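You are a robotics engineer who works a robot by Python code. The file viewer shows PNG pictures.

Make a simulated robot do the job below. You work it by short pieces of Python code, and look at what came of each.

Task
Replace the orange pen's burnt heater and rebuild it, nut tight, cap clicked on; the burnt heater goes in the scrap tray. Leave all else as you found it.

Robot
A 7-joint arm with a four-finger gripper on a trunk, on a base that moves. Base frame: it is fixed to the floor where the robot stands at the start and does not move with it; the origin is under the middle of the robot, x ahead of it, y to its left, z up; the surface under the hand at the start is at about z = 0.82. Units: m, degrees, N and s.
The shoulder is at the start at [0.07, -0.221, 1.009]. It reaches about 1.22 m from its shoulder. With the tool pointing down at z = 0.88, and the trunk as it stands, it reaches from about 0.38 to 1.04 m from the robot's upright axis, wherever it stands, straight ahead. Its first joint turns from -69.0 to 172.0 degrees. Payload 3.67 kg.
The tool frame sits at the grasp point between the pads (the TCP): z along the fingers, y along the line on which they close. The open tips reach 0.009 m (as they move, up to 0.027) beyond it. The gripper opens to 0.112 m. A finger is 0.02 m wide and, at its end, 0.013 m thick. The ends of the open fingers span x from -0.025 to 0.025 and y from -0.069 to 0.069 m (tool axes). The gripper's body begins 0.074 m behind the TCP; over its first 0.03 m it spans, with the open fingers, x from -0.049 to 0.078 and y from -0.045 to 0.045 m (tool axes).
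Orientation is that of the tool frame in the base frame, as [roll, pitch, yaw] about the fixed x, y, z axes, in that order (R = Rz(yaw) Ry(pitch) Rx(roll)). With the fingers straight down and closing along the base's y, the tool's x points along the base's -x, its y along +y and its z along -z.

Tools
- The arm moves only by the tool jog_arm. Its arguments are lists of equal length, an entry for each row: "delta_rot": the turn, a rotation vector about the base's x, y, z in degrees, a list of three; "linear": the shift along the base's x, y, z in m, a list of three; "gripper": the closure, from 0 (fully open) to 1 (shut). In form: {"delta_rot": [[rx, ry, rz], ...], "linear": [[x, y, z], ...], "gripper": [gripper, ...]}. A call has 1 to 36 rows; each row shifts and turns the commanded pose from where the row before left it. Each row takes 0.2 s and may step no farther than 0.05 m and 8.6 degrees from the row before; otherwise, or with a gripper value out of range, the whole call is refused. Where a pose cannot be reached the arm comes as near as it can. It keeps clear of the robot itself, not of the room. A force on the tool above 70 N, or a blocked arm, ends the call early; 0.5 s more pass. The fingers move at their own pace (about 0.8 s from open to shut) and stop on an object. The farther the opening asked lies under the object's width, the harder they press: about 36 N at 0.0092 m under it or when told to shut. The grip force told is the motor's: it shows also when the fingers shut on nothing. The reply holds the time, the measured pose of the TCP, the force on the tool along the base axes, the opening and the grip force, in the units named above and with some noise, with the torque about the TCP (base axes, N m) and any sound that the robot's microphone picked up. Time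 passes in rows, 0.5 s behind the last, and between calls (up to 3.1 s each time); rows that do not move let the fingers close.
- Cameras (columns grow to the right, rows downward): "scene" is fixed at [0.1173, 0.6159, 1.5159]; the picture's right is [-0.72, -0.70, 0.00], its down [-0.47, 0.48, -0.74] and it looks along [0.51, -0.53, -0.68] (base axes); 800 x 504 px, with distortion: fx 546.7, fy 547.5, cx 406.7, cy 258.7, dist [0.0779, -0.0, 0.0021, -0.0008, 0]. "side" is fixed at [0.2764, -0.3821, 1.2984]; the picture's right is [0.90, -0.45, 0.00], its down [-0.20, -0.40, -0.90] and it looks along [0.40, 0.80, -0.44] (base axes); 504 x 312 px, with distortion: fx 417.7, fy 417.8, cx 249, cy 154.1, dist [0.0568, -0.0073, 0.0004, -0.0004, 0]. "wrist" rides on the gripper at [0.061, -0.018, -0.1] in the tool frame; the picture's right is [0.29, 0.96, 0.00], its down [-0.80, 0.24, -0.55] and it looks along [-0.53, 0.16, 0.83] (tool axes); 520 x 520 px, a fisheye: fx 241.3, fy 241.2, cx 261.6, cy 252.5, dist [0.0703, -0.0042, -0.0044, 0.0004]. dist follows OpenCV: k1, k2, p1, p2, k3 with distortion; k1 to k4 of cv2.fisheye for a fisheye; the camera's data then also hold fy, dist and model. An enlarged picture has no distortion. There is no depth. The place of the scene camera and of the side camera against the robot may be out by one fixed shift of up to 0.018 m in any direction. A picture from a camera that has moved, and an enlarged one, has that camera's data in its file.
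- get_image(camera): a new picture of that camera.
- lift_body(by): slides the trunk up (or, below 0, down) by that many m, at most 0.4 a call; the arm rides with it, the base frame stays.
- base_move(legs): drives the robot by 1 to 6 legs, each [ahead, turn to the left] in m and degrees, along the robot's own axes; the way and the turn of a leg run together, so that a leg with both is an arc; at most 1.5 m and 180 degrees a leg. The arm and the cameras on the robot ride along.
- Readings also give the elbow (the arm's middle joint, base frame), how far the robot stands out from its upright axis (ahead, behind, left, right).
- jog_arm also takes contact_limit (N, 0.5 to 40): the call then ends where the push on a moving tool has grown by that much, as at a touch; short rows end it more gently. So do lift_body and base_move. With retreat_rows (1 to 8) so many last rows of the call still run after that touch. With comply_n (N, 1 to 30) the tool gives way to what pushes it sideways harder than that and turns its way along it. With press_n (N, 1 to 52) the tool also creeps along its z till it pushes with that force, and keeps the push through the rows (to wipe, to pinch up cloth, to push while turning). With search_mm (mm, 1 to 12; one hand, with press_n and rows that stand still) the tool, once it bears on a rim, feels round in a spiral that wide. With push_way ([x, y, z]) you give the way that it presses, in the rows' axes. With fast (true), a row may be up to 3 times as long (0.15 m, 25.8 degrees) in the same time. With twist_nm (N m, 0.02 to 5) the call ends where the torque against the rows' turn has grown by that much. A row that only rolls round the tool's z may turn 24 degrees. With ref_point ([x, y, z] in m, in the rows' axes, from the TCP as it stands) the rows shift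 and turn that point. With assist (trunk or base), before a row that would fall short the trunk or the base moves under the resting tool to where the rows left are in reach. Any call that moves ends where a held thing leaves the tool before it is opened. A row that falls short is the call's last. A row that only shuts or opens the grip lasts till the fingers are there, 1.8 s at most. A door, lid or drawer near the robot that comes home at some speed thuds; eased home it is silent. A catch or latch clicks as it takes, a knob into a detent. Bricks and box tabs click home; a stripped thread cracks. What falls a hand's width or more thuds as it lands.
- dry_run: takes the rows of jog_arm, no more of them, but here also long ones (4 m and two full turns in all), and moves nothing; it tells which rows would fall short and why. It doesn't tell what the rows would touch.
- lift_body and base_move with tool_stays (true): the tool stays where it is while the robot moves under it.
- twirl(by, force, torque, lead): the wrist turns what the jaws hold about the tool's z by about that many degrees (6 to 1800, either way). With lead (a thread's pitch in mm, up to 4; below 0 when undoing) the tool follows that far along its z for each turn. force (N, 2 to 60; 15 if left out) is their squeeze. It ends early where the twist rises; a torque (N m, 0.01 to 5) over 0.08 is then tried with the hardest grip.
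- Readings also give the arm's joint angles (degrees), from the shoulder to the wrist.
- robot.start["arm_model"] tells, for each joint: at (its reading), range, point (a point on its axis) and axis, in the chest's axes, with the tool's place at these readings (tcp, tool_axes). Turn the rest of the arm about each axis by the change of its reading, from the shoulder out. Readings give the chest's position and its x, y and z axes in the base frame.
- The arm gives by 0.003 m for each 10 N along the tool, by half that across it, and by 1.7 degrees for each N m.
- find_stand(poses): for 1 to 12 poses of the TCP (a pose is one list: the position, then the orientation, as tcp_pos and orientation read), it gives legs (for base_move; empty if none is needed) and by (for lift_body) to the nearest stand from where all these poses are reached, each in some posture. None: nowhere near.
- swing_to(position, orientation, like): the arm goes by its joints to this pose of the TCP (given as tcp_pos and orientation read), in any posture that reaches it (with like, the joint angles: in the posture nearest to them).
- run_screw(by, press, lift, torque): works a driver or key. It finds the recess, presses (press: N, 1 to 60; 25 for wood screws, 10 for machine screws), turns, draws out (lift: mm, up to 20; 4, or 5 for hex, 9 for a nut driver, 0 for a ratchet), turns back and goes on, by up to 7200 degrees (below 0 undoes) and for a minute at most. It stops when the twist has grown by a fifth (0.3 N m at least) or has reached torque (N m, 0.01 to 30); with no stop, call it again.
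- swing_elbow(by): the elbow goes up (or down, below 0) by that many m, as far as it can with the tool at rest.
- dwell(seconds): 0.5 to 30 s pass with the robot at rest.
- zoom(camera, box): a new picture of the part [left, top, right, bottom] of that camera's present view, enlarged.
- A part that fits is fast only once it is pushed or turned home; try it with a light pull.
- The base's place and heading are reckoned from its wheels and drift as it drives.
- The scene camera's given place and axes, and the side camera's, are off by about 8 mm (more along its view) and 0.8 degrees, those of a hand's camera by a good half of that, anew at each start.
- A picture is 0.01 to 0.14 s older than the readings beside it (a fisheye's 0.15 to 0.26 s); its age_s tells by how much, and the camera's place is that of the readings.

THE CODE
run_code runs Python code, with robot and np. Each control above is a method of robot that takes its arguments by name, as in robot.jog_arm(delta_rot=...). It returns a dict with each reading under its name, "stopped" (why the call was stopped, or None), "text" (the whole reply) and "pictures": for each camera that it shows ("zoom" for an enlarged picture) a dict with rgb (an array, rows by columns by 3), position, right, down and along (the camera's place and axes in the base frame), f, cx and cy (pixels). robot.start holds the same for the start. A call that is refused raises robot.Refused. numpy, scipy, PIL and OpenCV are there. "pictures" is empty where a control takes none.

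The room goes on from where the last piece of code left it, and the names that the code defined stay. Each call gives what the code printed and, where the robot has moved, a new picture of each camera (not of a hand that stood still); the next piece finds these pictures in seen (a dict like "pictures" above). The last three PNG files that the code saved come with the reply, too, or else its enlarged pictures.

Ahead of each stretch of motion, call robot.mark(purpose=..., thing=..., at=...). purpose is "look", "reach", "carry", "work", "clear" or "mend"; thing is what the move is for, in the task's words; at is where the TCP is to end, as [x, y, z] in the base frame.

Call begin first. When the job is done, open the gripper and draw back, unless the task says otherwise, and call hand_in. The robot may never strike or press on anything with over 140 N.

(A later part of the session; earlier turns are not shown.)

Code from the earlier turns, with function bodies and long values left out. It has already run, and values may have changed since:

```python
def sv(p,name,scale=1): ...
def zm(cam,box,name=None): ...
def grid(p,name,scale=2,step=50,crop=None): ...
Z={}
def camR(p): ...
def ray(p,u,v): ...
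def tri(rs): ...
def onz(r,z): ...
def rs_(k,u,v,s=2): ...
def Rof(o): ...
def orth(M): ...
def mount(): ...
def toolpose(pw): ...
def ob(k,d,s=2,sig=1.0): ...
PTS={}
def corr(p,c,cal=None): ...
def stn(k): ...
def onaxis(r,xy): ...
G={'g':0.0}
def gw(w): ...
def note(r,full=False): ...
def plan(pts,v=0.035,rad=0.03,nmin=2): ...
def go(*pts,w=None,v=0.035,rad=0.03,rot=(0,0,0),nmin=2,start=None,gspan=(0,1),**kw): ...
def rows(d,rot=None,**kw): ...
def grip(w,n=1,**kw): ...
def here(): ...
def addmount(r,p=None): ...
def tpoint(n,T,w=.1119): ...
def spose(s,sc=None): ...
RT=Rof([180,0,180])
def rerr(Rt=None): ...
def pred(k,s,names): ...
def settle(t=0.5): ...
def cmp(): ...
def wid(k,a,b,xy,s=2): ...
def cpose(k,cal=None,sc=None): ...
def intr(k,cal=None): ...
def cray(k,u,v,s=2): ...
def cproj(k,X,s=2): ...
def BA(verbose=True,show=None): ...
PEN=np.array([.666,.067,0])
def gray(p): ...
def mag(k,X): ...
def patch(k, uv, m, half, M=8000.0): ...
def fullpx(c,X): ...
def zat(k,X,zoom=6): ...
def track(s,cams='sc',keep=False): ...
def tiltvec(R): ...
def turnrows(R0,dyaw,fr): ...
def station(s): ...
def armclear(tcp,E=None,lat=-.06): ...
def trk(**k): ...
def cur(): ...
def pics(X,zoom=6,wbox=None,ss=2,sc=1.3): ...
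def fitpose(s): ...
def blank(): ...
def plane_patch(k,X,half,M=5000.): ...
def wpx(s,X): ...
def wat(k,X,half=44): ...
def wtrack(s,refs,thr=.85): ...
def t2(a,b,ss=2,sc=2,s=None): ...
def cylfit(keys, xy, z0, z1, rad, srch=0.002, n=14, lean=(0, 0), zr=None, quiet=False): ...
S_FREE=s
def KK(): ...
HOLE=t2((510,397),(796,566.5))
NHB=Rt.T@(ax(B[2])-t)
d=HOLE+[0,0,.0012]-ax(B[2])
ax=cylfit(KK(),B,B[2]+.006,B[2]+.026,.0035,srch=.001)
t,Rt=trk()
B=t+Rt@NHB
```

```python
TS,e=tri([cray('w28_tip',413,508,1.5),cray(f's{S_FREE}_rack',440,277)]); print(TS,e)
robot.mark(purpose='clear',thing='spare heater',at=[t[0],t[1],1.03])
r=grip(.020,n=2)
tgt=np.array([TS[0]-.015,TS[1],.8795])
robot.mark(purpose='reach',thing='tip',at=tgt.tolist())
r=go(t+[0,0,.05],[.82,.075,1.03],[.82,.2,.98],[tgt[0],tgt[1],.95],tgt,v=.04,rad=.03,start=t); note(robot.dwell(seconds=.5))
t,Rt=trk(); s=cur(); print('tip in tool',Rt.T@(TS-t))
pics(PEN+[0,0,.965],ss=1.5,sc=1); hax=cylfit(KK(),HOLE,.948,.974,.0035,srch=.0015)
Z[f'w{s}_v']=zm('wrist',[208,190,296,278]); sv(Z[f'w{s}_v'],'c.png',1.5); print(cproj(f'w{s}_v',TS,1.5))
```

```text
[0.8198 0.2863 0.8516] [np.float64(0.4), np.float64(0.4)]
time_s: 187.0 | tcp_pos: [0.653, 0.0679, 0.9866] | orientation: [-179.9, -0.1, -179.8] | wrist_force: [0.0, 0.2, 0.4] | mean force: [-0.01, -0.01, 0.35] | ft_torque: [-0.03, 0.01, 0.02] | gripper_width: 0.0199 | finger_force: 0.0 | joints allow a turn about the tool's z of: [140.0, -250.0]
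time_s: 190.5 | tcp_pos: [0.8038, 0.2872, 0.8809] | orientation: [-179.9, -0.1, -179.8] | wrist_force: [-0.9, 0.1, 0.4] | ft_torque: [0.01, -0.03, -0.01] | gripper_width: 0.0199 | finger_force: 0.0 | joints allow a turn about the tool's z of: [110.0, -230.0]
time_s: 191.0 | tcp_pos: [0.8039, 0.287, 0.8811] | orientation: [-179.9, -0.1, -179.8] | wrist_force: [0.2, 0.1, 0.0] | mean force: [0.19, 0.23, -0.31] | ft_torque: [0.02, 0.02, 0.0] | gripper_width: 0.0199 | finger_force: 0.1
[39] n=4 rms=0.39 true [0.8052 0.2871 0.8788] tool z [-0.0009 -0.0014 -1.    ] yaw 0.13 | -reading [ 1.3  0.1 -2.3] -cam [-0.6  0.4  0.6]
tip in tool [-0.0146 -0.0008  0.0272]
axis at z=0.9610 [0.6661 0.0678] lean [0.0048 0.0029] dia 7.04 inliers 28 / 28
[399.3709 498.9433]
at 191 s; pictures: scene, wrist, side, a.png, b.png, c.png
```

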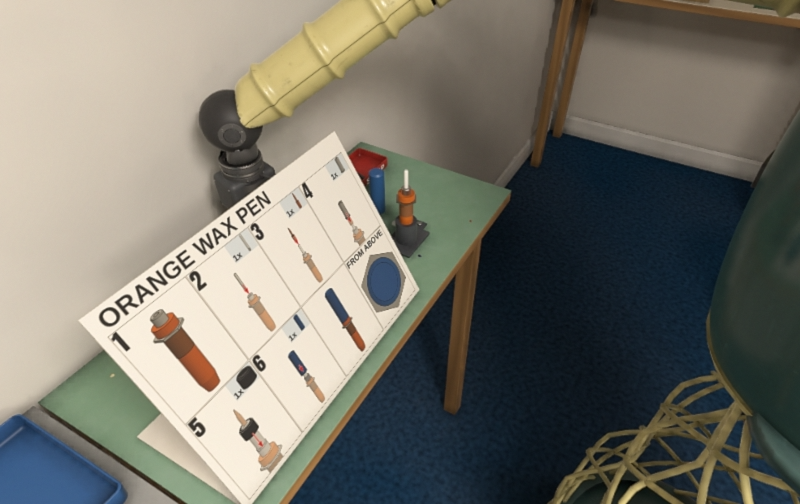

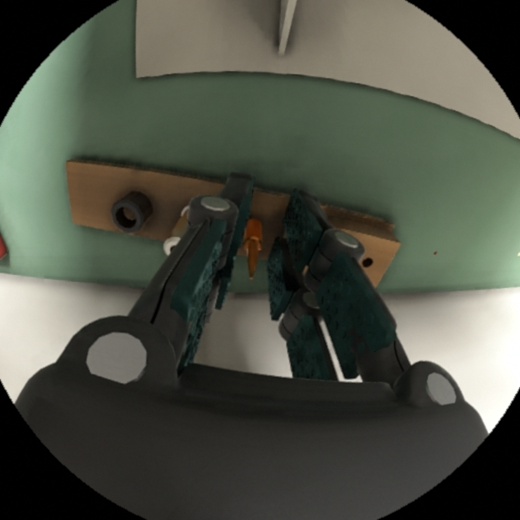

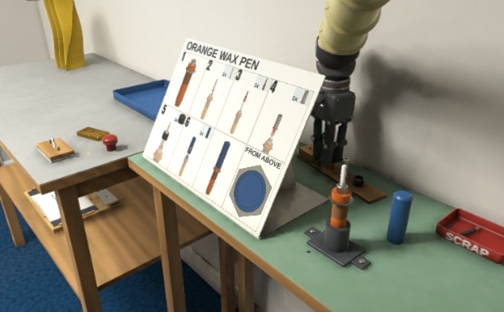

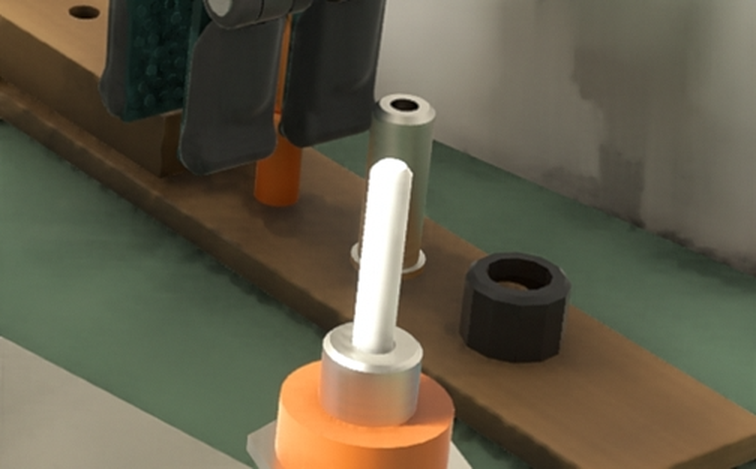

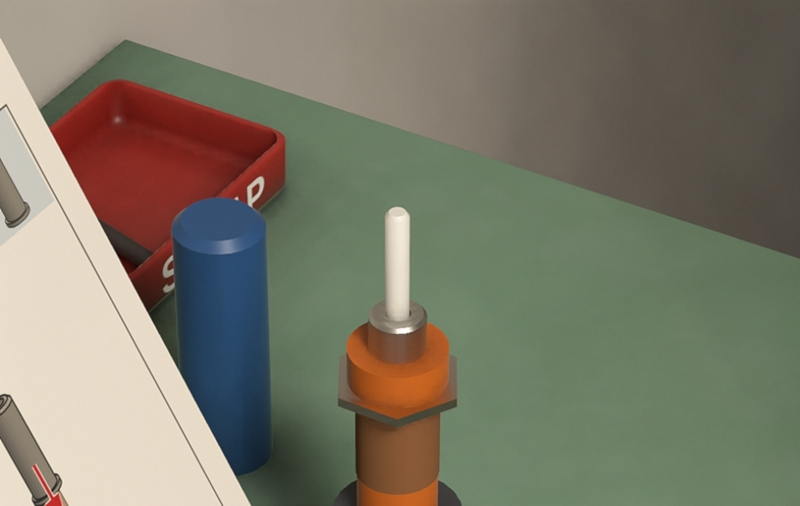

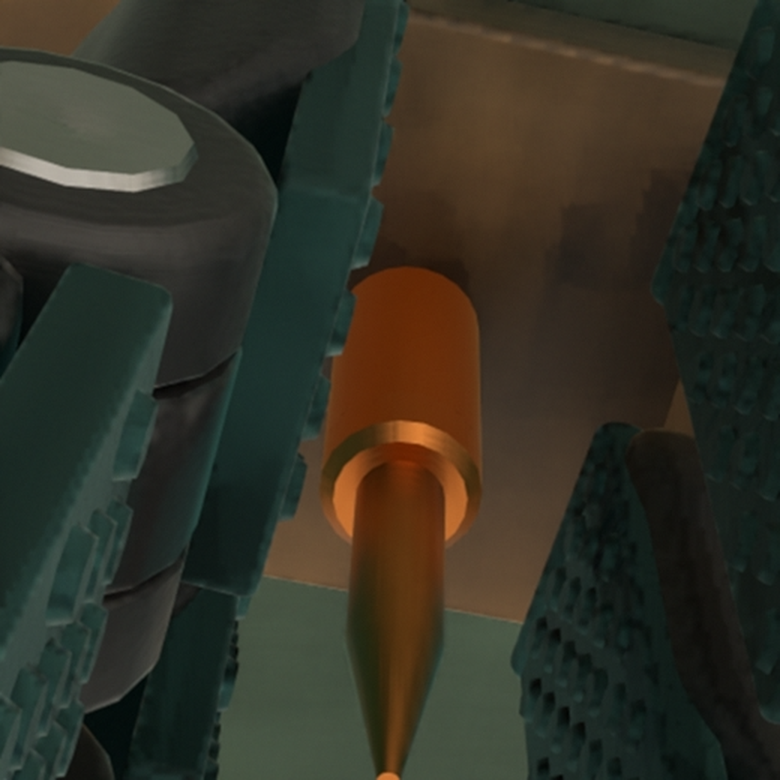

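```python
NHT=t2((392,164),(398,212),ss=1.5,sc=1); NHT=hax(NHT[2])
G['g']=gw(.013); r=rows([[0,-.0005,.001]])
r=grip(.001,n=2); t,Rt=trk(); q=Rt.T@(TS-t); print(q)
assert .004<r['gripper_width']<.0075
tgt=NHT-RT@[q[0],0,q[2]+.0245]+[0,0,.004]
robot.mark(purpose='carry',thing='tip',at=(tgt-[0,0,.024]).tolist())
d0=np.array([[0,0,z] for z in (.002,.004,.006,.008)]); s0=t+d0.sum(0)
d=np.vstack([d0,plan([s0,s0+[0,0,.055],[.822,.2,1.0],[.81,.07,1.05],[tgt[0],tgt[1],1.065],tgt],v=.035,rad=.03)])
r=rows(d); note(robot.dwell(seconds=.5))
t,Rt=trk(); pics(PEN+[0,0,.98],ss=2,sc=1.3)
B=t+Rt@[q[0],0,q[2]+.0245]; ax=cylfit(KK(),B,B[2]+.002,B[2]+.016,.00535,srch=.0015); print((ax(B[2])-NHT)*1000)
```

```text
[0.6659 0.0679 0.9781] gap 0.2
time_s: 191.7 | tcp_pos: [0.8044, 0.2858, 0.8797] | orientation: [-179.9, -0.1, -179.8] | wrist_force: [0.1, 0.4, -0.5] | ft_torque: [-0.01, 0.02, 0.03] | gripper_width: 0.0129 | finger_force: 0.0 | joints allow a turn about the tool's z of: [110.0, -230.0]
time_s: 192.5 | tcp_pos: [0.8046, 0.2858, 0.8793] | orientation: [-179.9, -0.1, -179.8] | wrist_force: [-0.1, -0.5, 0.6] | mean force: [0.09, -0.09, 0.13] | ft_torque: [0.01, 0.03, -0.02] | gripper_width: 0.0062 | finger_force: 34.5 | joints allow a turn about the tool's z of: [110.0, -230.0]
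[40] n=4 rms=0.25 true [0.8057 0.287  0.8791] tool z [-0.0013 -0.0014 -1.    ] yaw 0.06 | -reading [ 1.1  1.2 -0.2] -cam [-0.5  0.4  0.6]
[-0.0142 -0.0007  0.0276]
time_s: 196.8 | tcp_pos: [0.653, 0.0689, 1.0359] | orientation: [-179.9, -0.2, -179.8] | wrist_force: [0.3, -0.4, -0.5] | ft_torque: [-0.03, -0.04, -0.03] | gripper_width: 0.0062 | finger_force: 34.1 | joints allow a turn about the tool's z of: [140.0, -250.0]
time_s: 197.3 | tcp_pos: [0.6528, 0.0686, 1.0361] | orientation: [-179.9, -0.1, -179.8] | wrist_force: [0.2, 0.2, -0.3] | mean force: [-0.11, 0.29, -0.55] | ft_torque: [0.02, -0.01, 0.04] | gripper_width: 0.0062 | finger_force: 34.4
[41] n=8 rms=0.61 true [0.6526 0.0685 1.0362] tool z [-0.0016 -0.0001 -1.    ] yaw 0.22 | -reading [-0.2 -0.1  0.1] -cam [ 1.5 -0.1 -0.2]
axis at z=0.9931 [0.6665 0.0688] lean [ 0.0188 -0.0033] dia 10.81 inliers 24 / 28
[0.1853 0.9657 5.9992]
at 197 s; pictures: scene, wrist, side, a.png, b.png
```

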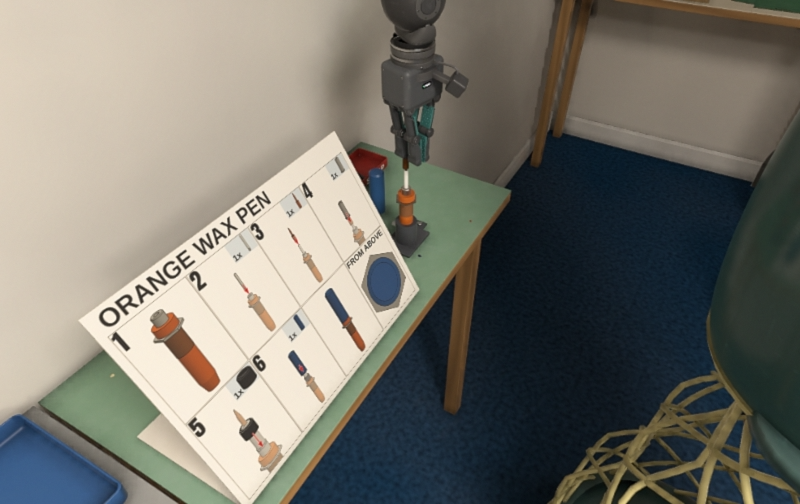

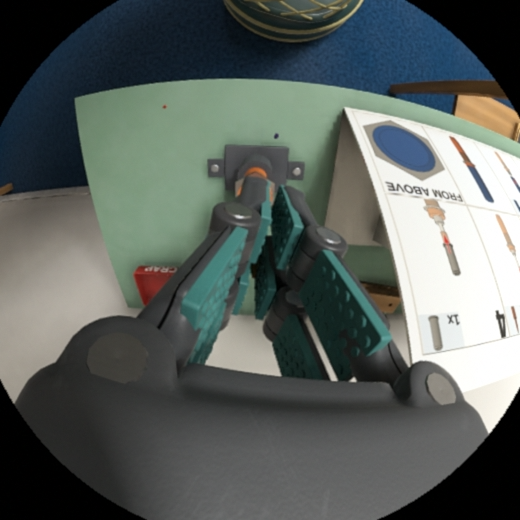

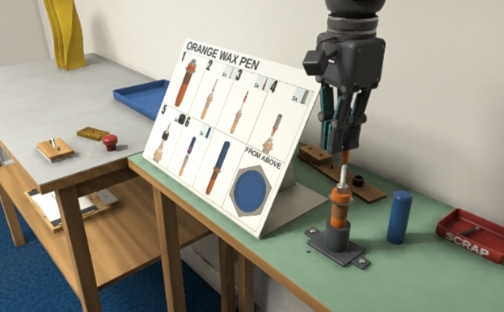

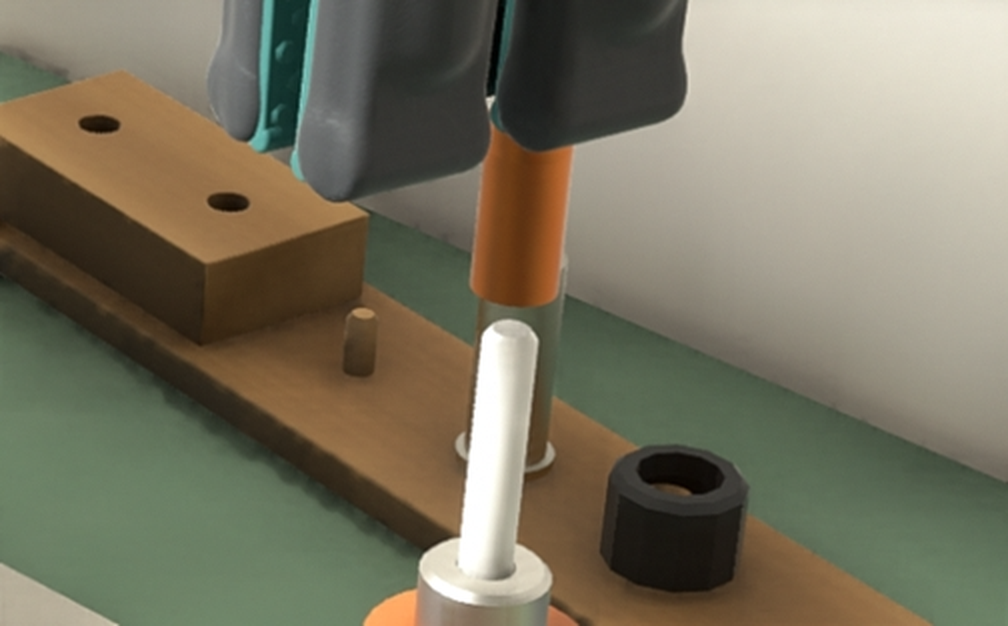

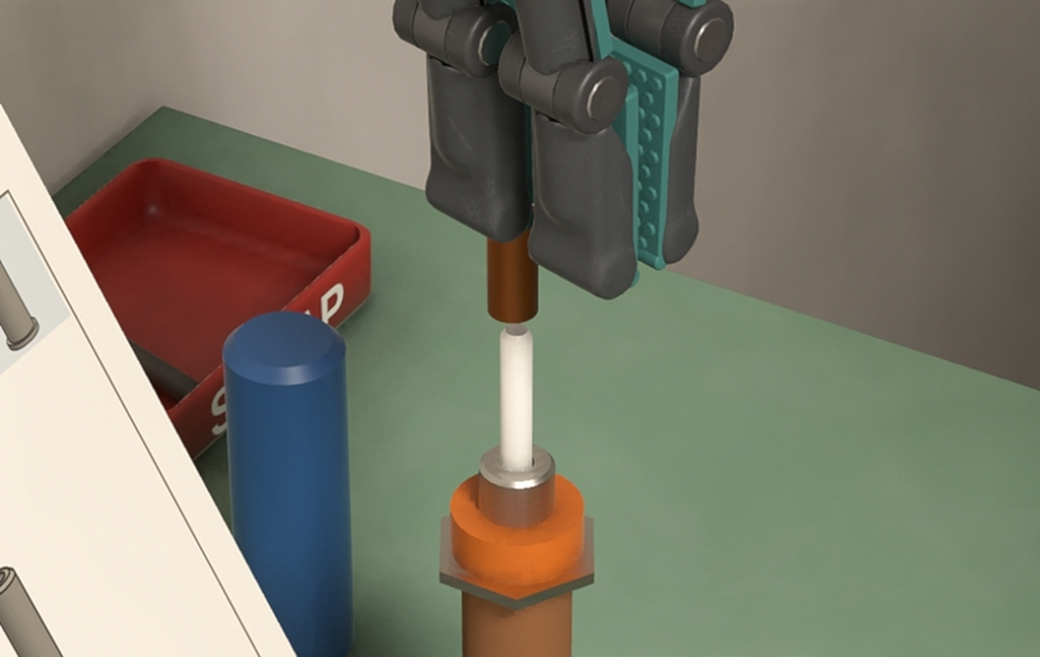

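```python
TIPB=Rt.T@(ax(B[2])-t)
r=rows([[-.0002,-.0004,-.002],[-.0001,-.0003,-.002]]+[[0,0,-.001]]*5+[[0,0,-.0018]]*8+[[0,0,-.001]]*7,contact_limit=4)
t,Rt=trk(); B=t+Rt@TIPB; print((B-NHT)*1000,B); pics(PEN+[0,0,.965],ss=1.5,sc=1)
```

```text
time_s: 201.9 | tcp_pos: [0.651, 0.0652, 1.0093] | orientation: [180.0, 0.0, -179.8] | wrist_force: [1.1, 0.9, 1.9] | ft_torque: [0.07, -0.03, 0.03] | gripper_width: 0.0062 | finger_force: 34.4 | joints allow a turn about the tool's z of: [140.0, -250.0] | stopped in row 20: the force on the tool changed by as much as was asked; the commanded pose now lies on the row's line, as far along as the tool got
[42] n=8 rms=0.43 true [0.6509 0.0655 1.0106] tool z [ 0.001   0.0012 -1.    ] yaw 0.24 | -reading [-0.1  0.3  1.3] -cam [-0.2  0.4 -0.2]
[ -1.3682  -1.9737 -19.5777] [0.6648 0.0658 0.9585]
at 202 s; pictures: scene, wrist, side, a.png, b.png
```

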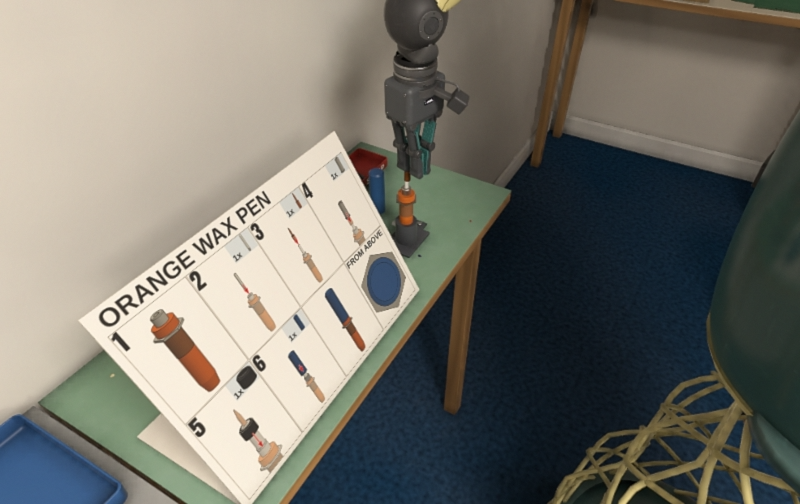

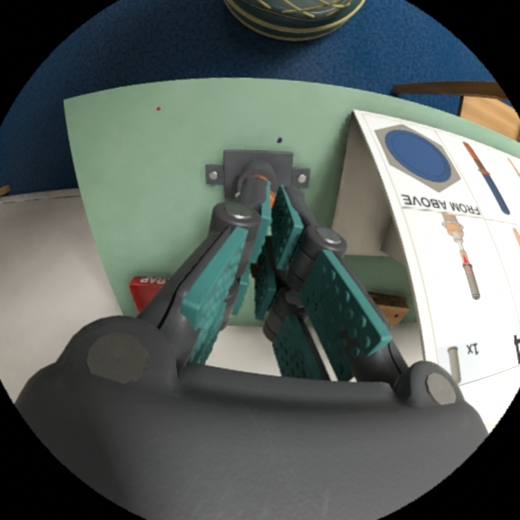

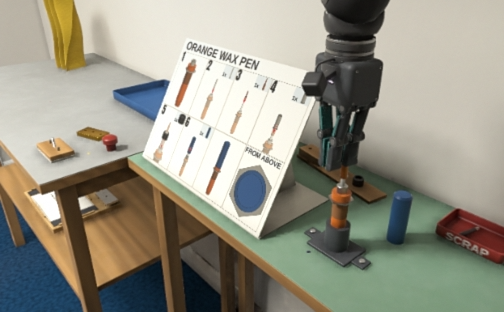

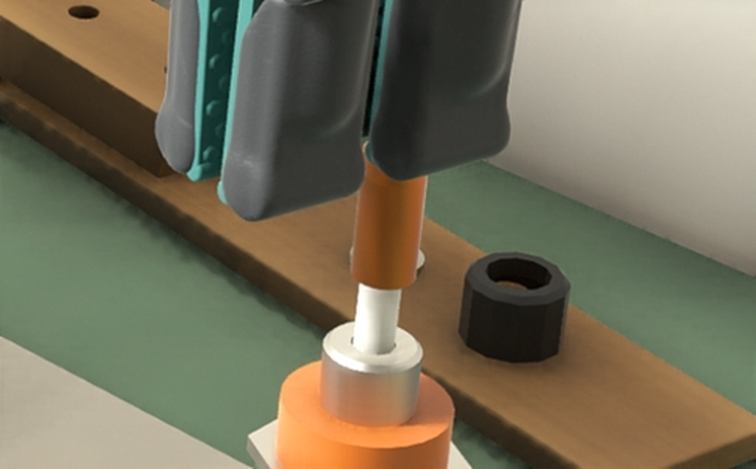

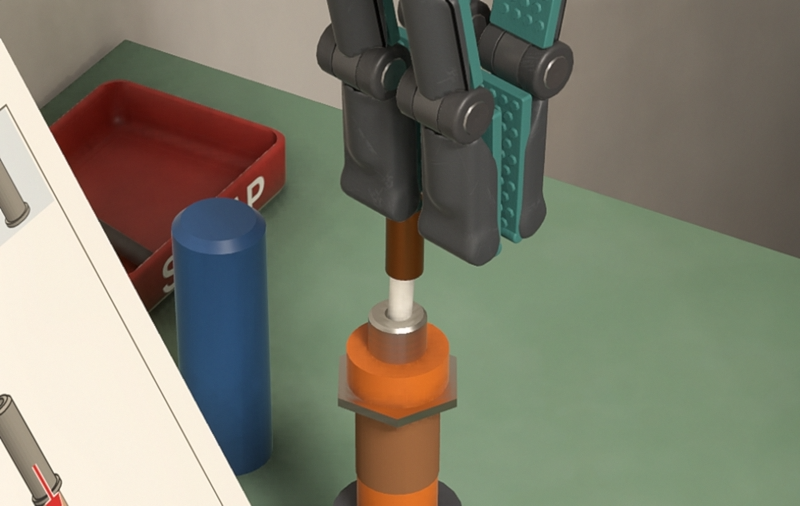

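```python
robot.mark(purpose='work',thing='tip',at=[.652,.0673,1.0098])
r=rows([[.0004,.0007,0],[.0004,.0006,0]]+[[0,0,-.0007]]*4,contact_limit=4)
t,Rt=trk(); B=t+Rt@TIPB; print((B-HOLE)*1000,B); pics(PEN+[0,0,.965],ss=1,sc=.7); ax=cylfit(KK(),B,B[2]+.002,B[2]+.016,.00535,srch=.0015)
```

```text
time_s: 203.6 | tcp_pos: [0.6521, 0.0671, 1.0106] | orientation: [-179.9, -0.1, -179.8] | wrist_force: [0.3, 0.0, 1.4] | ft_torque: [0.01, 0.01, 0.04] | gripper_width: 0.0062 | finger_force: 34.3 | joints allow a turn about the tool's z of: [140.0, -250.0] | stopped in row 6: the force on the tool changed by as much as was asked; the commanded pose now lies on the row's line, as far along as the tool got
[43] n=8 rms=0.45 true [0.6515 0.0672 1.0105] tool z [-0.001  -0.0005 -1.    ] yaw 0.19 | -reading [-0.6  0.1 -0.1] -cam [1.5 1.  1. ]
[-0.7425 -0.2398 15.5281] [0.6652 0.0675 0.9585]
axis at z=0.9675 [0.6659 0.0674] lean [-0.0215  0.0352] dia 10.68 inliers 26 / 28
at 204 s; pictures: scene, wrist, side, a.png, b.png
```

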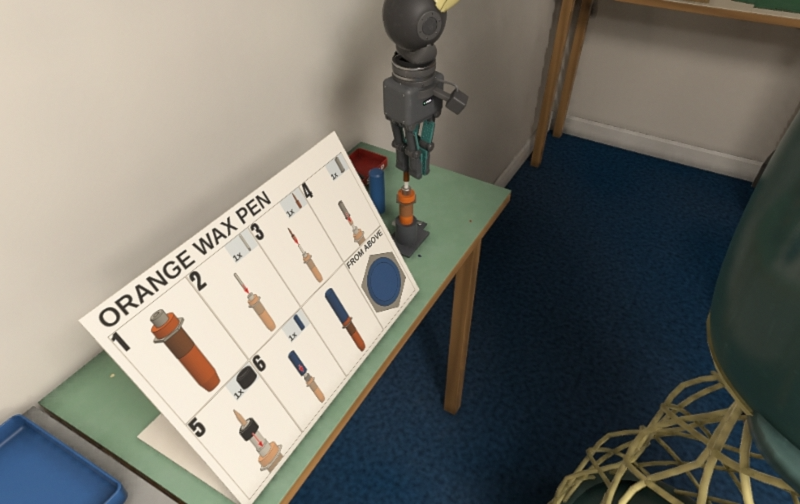

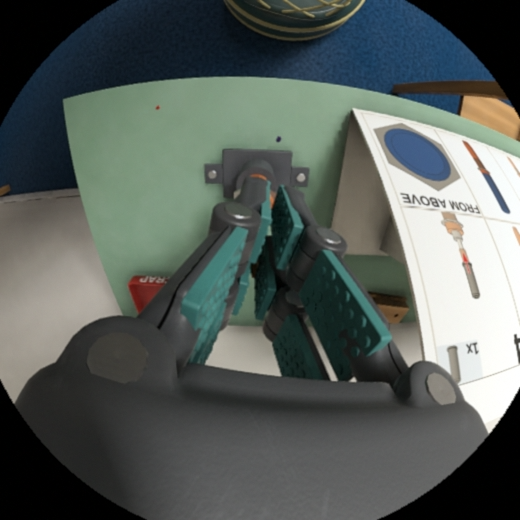

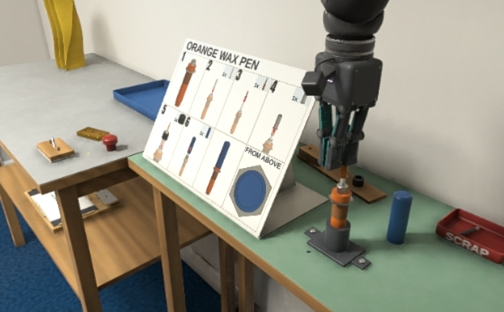

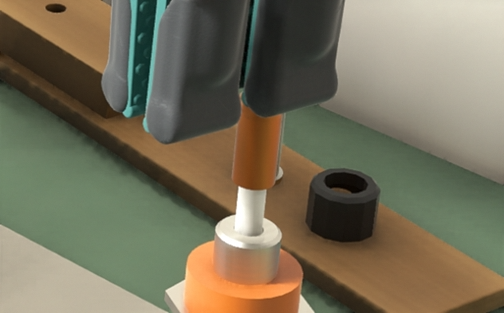

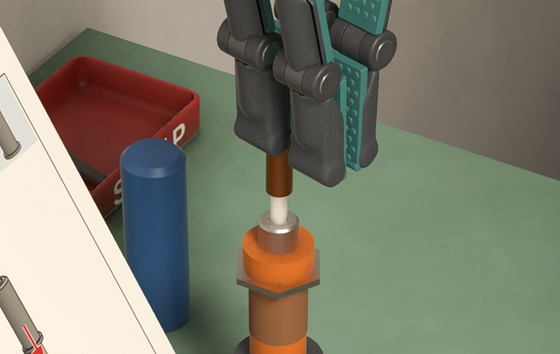

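```python
robot.mark(purpose='clear',thing='tip',at=[t[0],t[1],1.06])
r=grip(.021,n=2)
SLVC,e=tri([cray('w22_v',529,693),cray(f's{S_FREE}_rack',600,271)]); print(SLVC,e)
tgt=np.array([SLVC[0],SLVC[1],.873])
robot.mark(purpose='reach',thing='sleeve',at=tgt.tolist())
r=go(t+[0,0,.06],[.82,.075,1.04],[.823,.2,.97],[tgt[0],tgt[1],.935],tgt,v=.04,rad=.025,start=t); note(robot.dwell(seconds=.5))
t,Rt=trk(); s=cur(); print('sleeve in tool',Rt.T@(SLVC-t))
pics(PEN+[0,0,.975],ss=2,sc=1.3); tax=cylfit(KK(),HOLE,.960,.979,.00535,srch=.002)
Z[f'w{s}_v']=zm('wrist',[218,190,306,278]); sv(Z[f'w{s}_v'],'c.png',1); print(cproj(f'w{s}_v',SLVC,1),cproj(f'w{s}_v',t+Rt@[0,0,t[2]-SLVC[2]],1))
```

```text
time_s: 204.3 | tcp_pos: [0.6522, 0.0669, 1.0104] | orientation: [-179.9, -0.1, -179.8] | wrist_force: [-0.6, 0.7, -0.1] | mean force: [0.11, -0.38, 0.28] | ft_torque: [0.0, 0.01, 0.02] | gripper_width: 0.0211 | finger_force: 0.1 | joints allow a turn about the tool's z of: [140.0, -250.0]
[0.8224 0.2457 0.8708] [np.float64(0.2), np.float64(0.2)]
time_s: 207.5 | tcp_pos: [0.823, 0.2474, 0.8702] | orientation: [-179.9, -0.2, -179.8] | wrist_force: [0.1, -0.9, 0.0] | ft_torque: [0.01, 0.01, -0.02] | gripper_width: 0.0211 | finger_force: 0.1 | joints allow a turn about the tool's z of: [120.0, -230.0]
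time_s: 208.0 | tcp_pos: [0.8227, 0.2474, 0.8704] | orientation: [-179.9, -0.1, -179.8] | wrist_force: [0.3, -0.2, 0.5] | mean force: [-0.44, -0.16, -0.08] | ft_torque: [0.0, 0.02, 0.0] | gripper_width: 0.0211 | finger_force: 0.1
[44] n=5 rms=0.27 true [0.8232 0.2471 0.8702] tool z [-0.0009 -0.0003 -1.    ] yaw 0.24 | -reading [ 0.5 -0.3 -0.2] -cam [1.7 0.1 0.1]
sleeve in tool [ 0.0008 -0.0014 -0.0006]
axis at z=0.9695 [0.6665 0.0685] lean [0.0013 0.0043] dia 10.90 inliers 28 / 28
[242.8988 353.2242] [257.2538 365.2561]
at 208 s; pictures: scene, wrist, side, a.png, b.png, c.png
```

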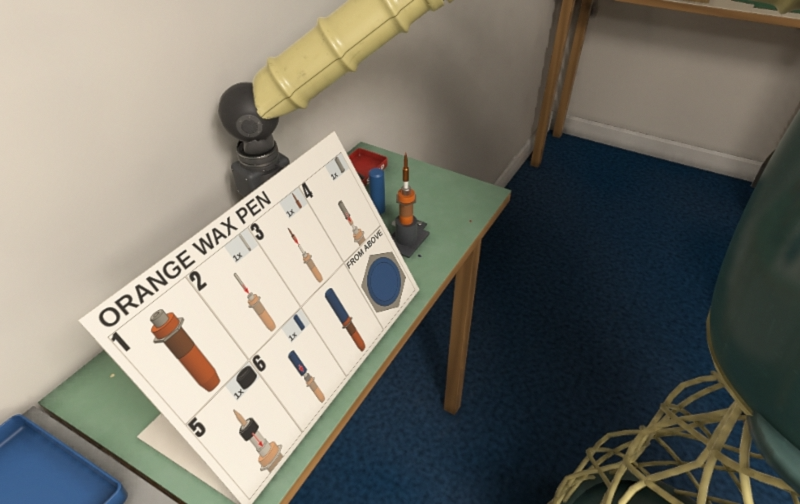

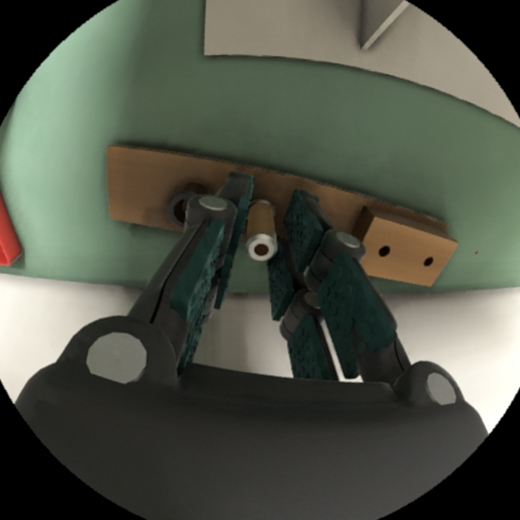

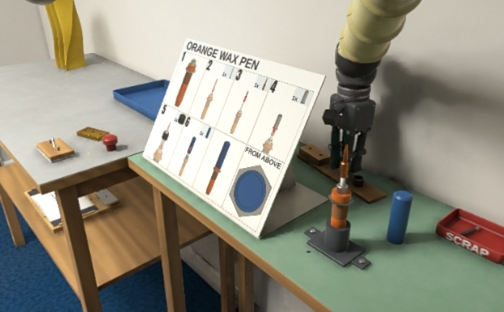

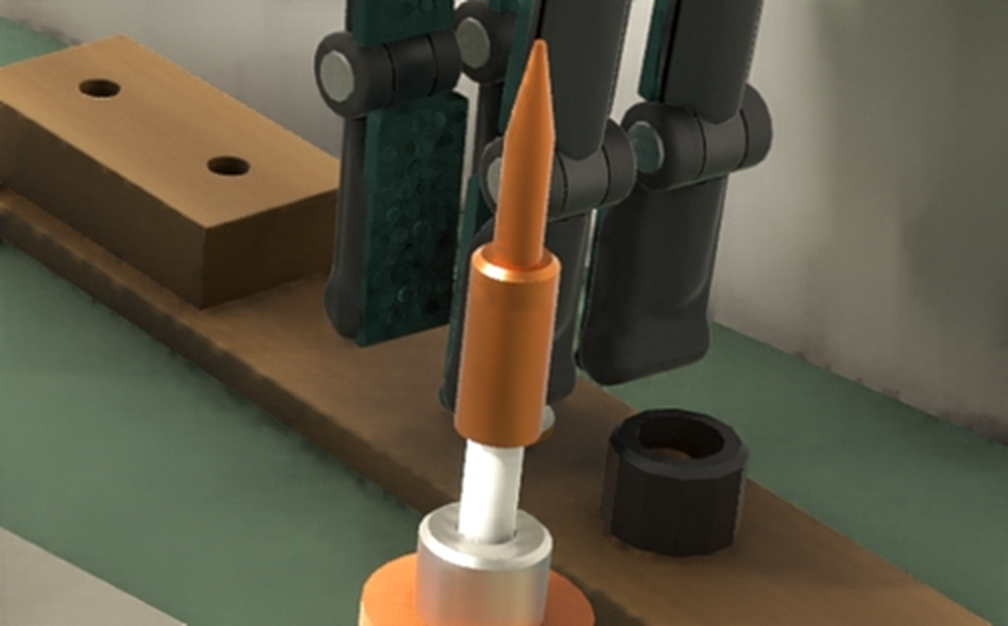

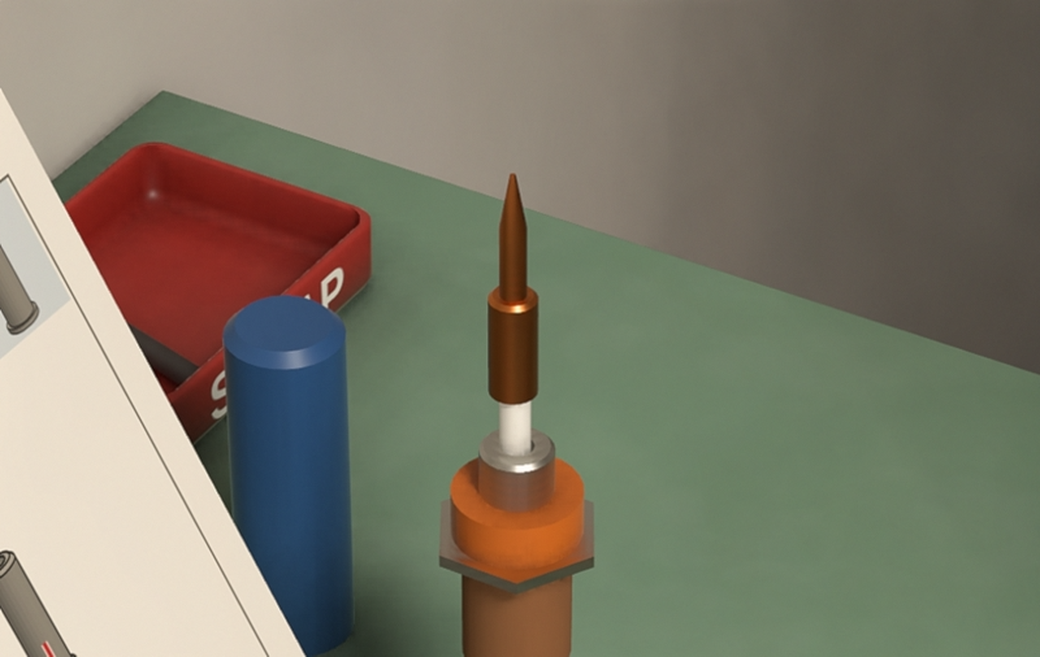

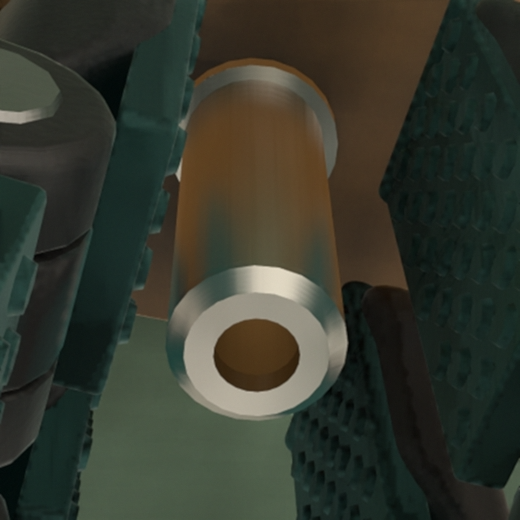

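```python
PT=t2((540.5,40),(513,174),sc=1.3); SH=tax(.9823)
r=grip(.004,n=2); t,Rt=trk(); SB=np.array([0,0,t[2]-PTS['blkB'][2]]); print(SB)
assert .007<r['gripper_width']<.011
tgt=SH+[0,0,.004+SB[2]]
robot.mark(purpose='carry',thing='sleeve',at=[.666,.0677,.9429+SB[2]])
d0=np.array([[0,0,z] for z in (.002,.004,.006,.008)]); s0=t+d0.sum(0)
d=np.vstack([d0,plan([s0,s0+[0,0,.04],[.81,.075,1.04],[tgt[0],tgt[1],1.105],tgt+[0,0,.03]],v=.035,rad=.025),[[0,0,-.01]]*2,[[0,0,-.006],[0,0,-.004]]])
r=rows(d); note(robot.dwell(seconds=.5))
t,Rt=trk(); pics(PEN+[0,0,.98],ss=1.5,sc=1); B=t+Rt@SB
tax=cylfit(KK(),HOLE,.960,.977,.00535,srch=.002); print((B-tax(.9823))*1000)
```

```text
[0.6668 0.0684 1.0133] gap 0.1
time_s: 208.8 | tcp_pos: [0.8226, 0.2473, 0.8712] | orientation: [-179.9, -0.1, -179.8] | wrist_force: [-1.4, -0.2, 0.8] | mean force: [-0.16, 0.05, 0.19] | ft_torque: [0.03, 0.03, -0.02] | gripper_width: 0.0091 | finger_force: 14.8 | joints allow a turn about the tool's z of: [120.0, -230.0]
[45] n=5 rms=0.35 true [0.8235 0.2468 0.8708] tool z [-0.0012 -0.0006 -1.    ] yaw 0.19 | -reading [ 0.9 -0.5 -0.4] -cam [0.3 1.3 0.2]
[0.     0.     0.0439]
time_s: 213.9 | tcp_pos: [0.6655, 0.0674, 1.0316] | orientation: [-179.9, -0.1, -179.8] | wrist_force: [-0.6, -0.1, -0.2] | ft_torque: [-0.02, -0.01, 0.01] | gripper_width: 0.0091 | finger_force: 14.5 | joints allow a turn about the tool's z of: [140.0, -250.0]
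time_s: 214.4 | tcp_pos: [0.6654, 0.0673, 1.0318] | orientation: [-179.9, -0.1, -179.8] | wrist_force: [0.5, 0.1, -0.8] | mean force: [-0.23, -0.2, -0.54] | ft_torque: [0.0, -0.04, -0.01] | gripper_width: 0.0091 | finger_force: 14.2
[46] n=8 rms=0.46 true [0.6649 0.0676 1.0318] tool z [-0.001   0.0004 -1.    ] yaw 0.22 | -reading [-0.5  0.3 -0. ] -cam [0.  0.1 0.3]
axis at z=0.9685 [0.6669 0.0681] lean [0.0045 0.0036] dia 10.86 inliers 24 / 28
[-2.1099 -0.5665  5.6263]
at 214 s; pictures: scene, wrist, side, a.png, b.png
```

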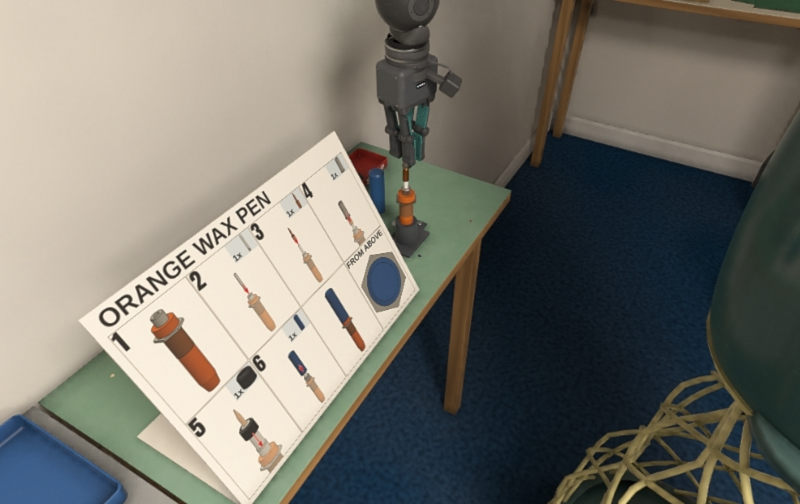

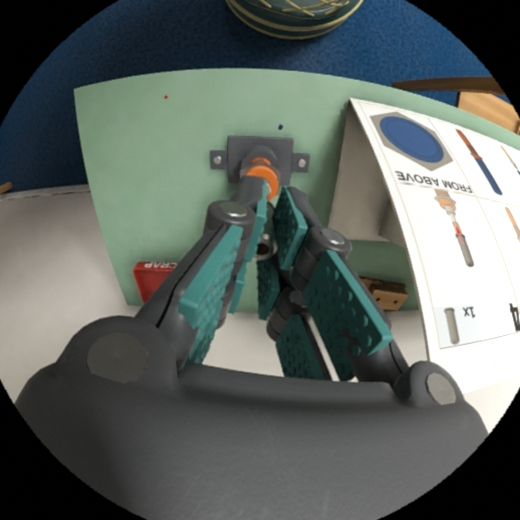

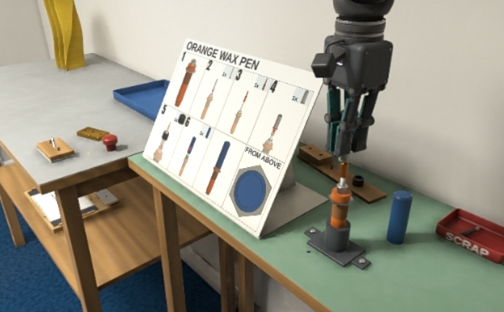

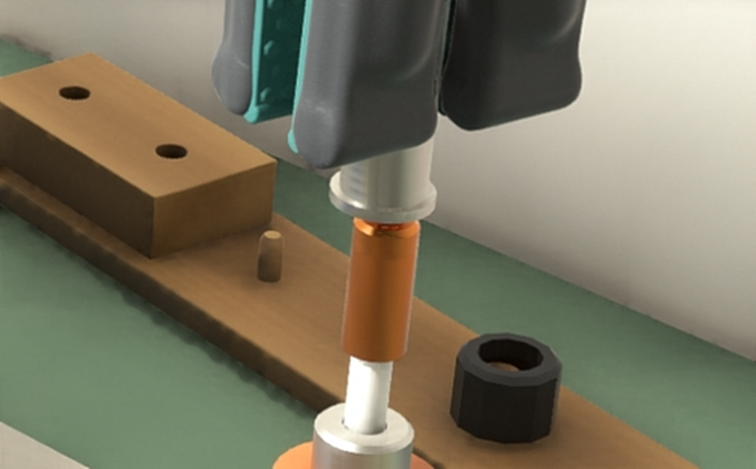

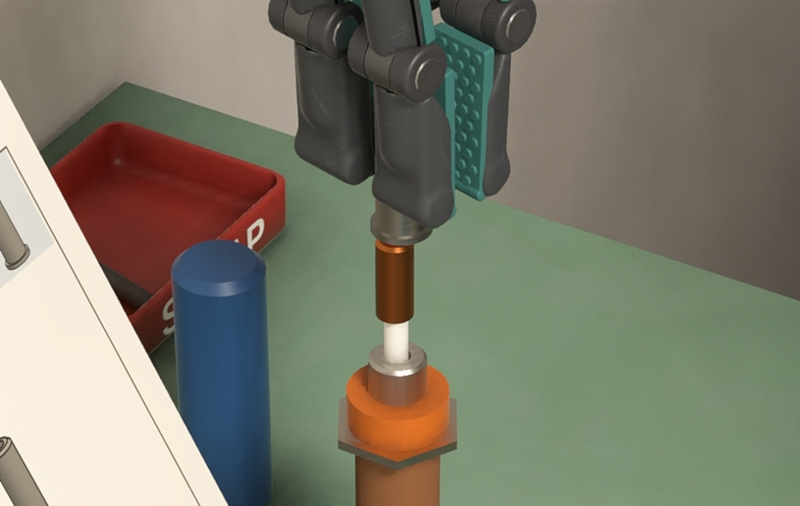

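```python
r=rows([[.0008,.0002,-.002],[.0007,.0001,-.002]]+[[0,0,-.001]]*4+[[-.00005,0,-.003]]*8,contact_limit=4)
t,Rt=trk(); B=t+Rt@SB; e=B-HOLE; print(e*1000)
if not r['stopped']:
    n=int((e[2]-.003)/.003)
    r=rows([[-.6*e[0]/n,-.6*e[1]/n,-(e[2]-.003)/n]]*n+[[0,0,-.001]]*7,contact_limit=4)
    t,Rt=trk(); B=t+Rt@SB; print((B-HOLE)*1000)
pics(PEN+[0,0,.955],ss=1.5,sc=1)
```

```text
time_s: 216.0 | tcp_pos: [0.6659, 0.0669, 1.0274] | orientation: [-179.9, -0.1, -179.8] | wrist_force: [0.3, 0.0, 1.1] | ft_torque: [-0.01, -0.02, -0.03] | gripper_width: 0.0091 | finger_force: 14.6 | joints allow a turn about the tool's z of: [140.0, -250.0] | stopped in row 6: the force on the tool changed by as much as was asked; the commanded pose now lies on the row's line, as far along as the tool got
[47] n=8 rms=0.52 true [0.6659 0.0674 1.0269] tool z [-0.0009 -0.0005 -1.    ] yaw 0.18 | -reading [ 0.   0.5 -0.5] -cam [0.4 0.4 0.4]
[-0.0623 -0.3423 40.0486]
at 216 s; pictures: scene, wrist, side, a.png, b.png
```

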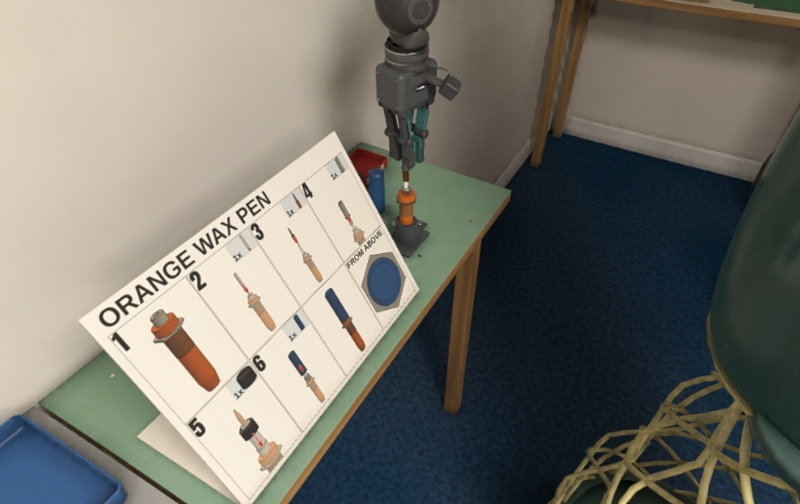

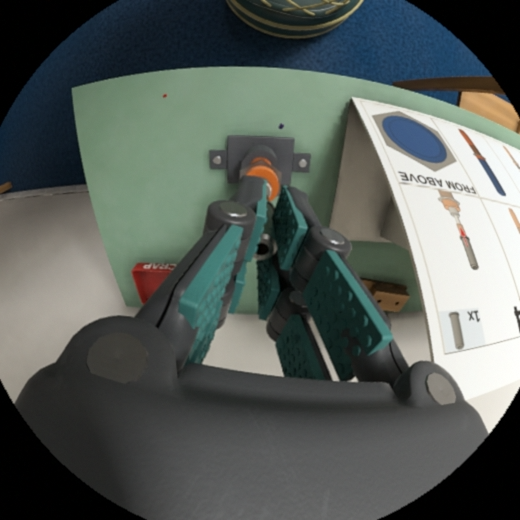

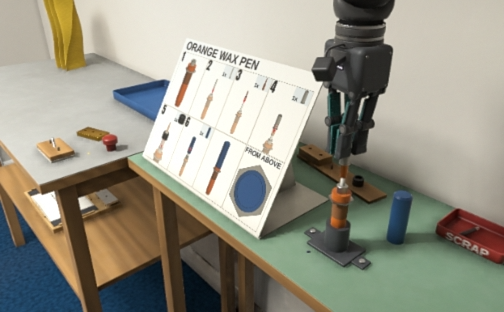

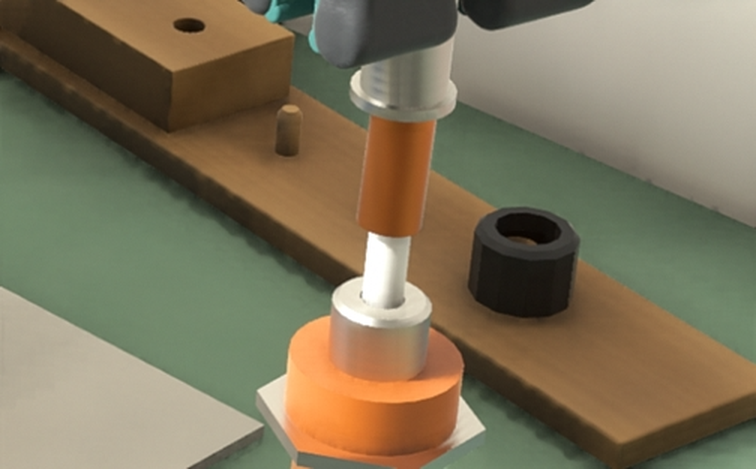

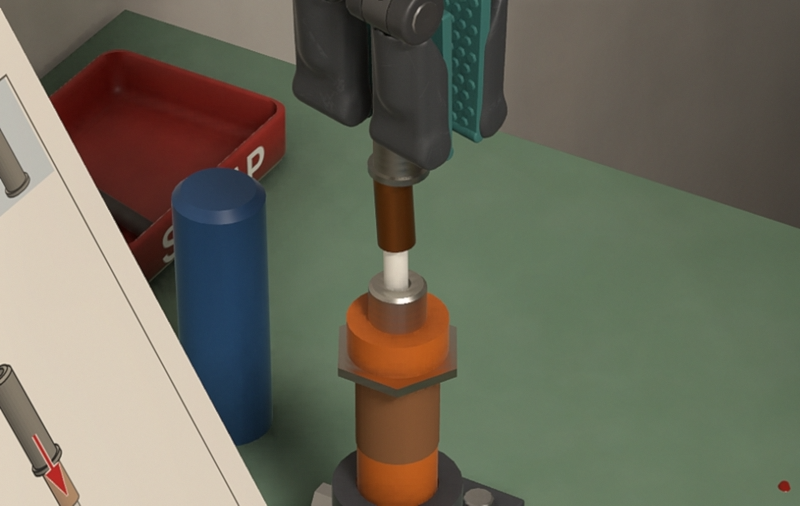

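```python
tax=cylfit(KK(),HOLE+[.001,.0005,0],.960,.974,.00535,srch=.002); e=tax(.982)-B; print(e*1000)
F=t2((403.5,99),(398.5,170),ss=1.5,sc=1); print((F-B)*1000)
e=np.clip(e,-.0016,.0016)
r=rows([[e[0]*.4,e[1]*.4,.0006],[e[0]*.4,e[1]*.4,0]]+[[0,0,-.001]]*4+[[-.0001,-.00005,-.003]]*8,contact_limit=5)
t,Rt=trk(); B=t+Rt@SB; e=B-HOLE; print(e*1000)
if not r['stopped']:
    n=int((e[2]-.003)/.003)
    r=rows([[-.6*e[0]/n,-.6*e[1]/n,-(e[2]-.003)/n]]*n+[[0,0,-.001]]*7,contact_limit=4)
    t,Rt=trk(); B=t+Rt@SB; print((B-HOLE)*1000)
pics(PEN+[0,0,.955],ss=1.5,sc=1)
```

```text
axis at z=0.9670 [0.6665 0.0684] lean [ 0.0911 -0.0132] dia 10.86 inliers 21 / 28
[ 1.9532  0.8941 -0.9913]
[0.6659 0.0678 0.9821] gap 0.2
[-0.0338  0.4045 -0.8893]
time_s: 217.8 | tcp_pos: [0.6675, 0.0676, 1.0265] | orientation: [-179.9, -0.1, -179.8] | wrist_force: [0.6, 0.4, 1.5] | ft_torque: [-0.01, -0.01, -0.03] | gripper_width: 0.0091 | finger_force: 14.5 | joints allow a turn about the tool's z of: [140.0, -250.0] | stopped in row 7: the force on the tool changed by as much as was asked; the commanded pose now lies on the row's line, as far along as the tool got
[48] n=8 rms=0.46 true [0.6688 0.0672 1.027 ] tool z [-0.001  -0.0006 -1.    ] yaw 0.22 | -reading [ 1.3 -0.4  0.5] -cam [0.8 1.6 0.6]
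[ 2.8299 -0.5667 40.1391]
at 218 s; pictures: scene, wrist, side, a.png, b.png
```

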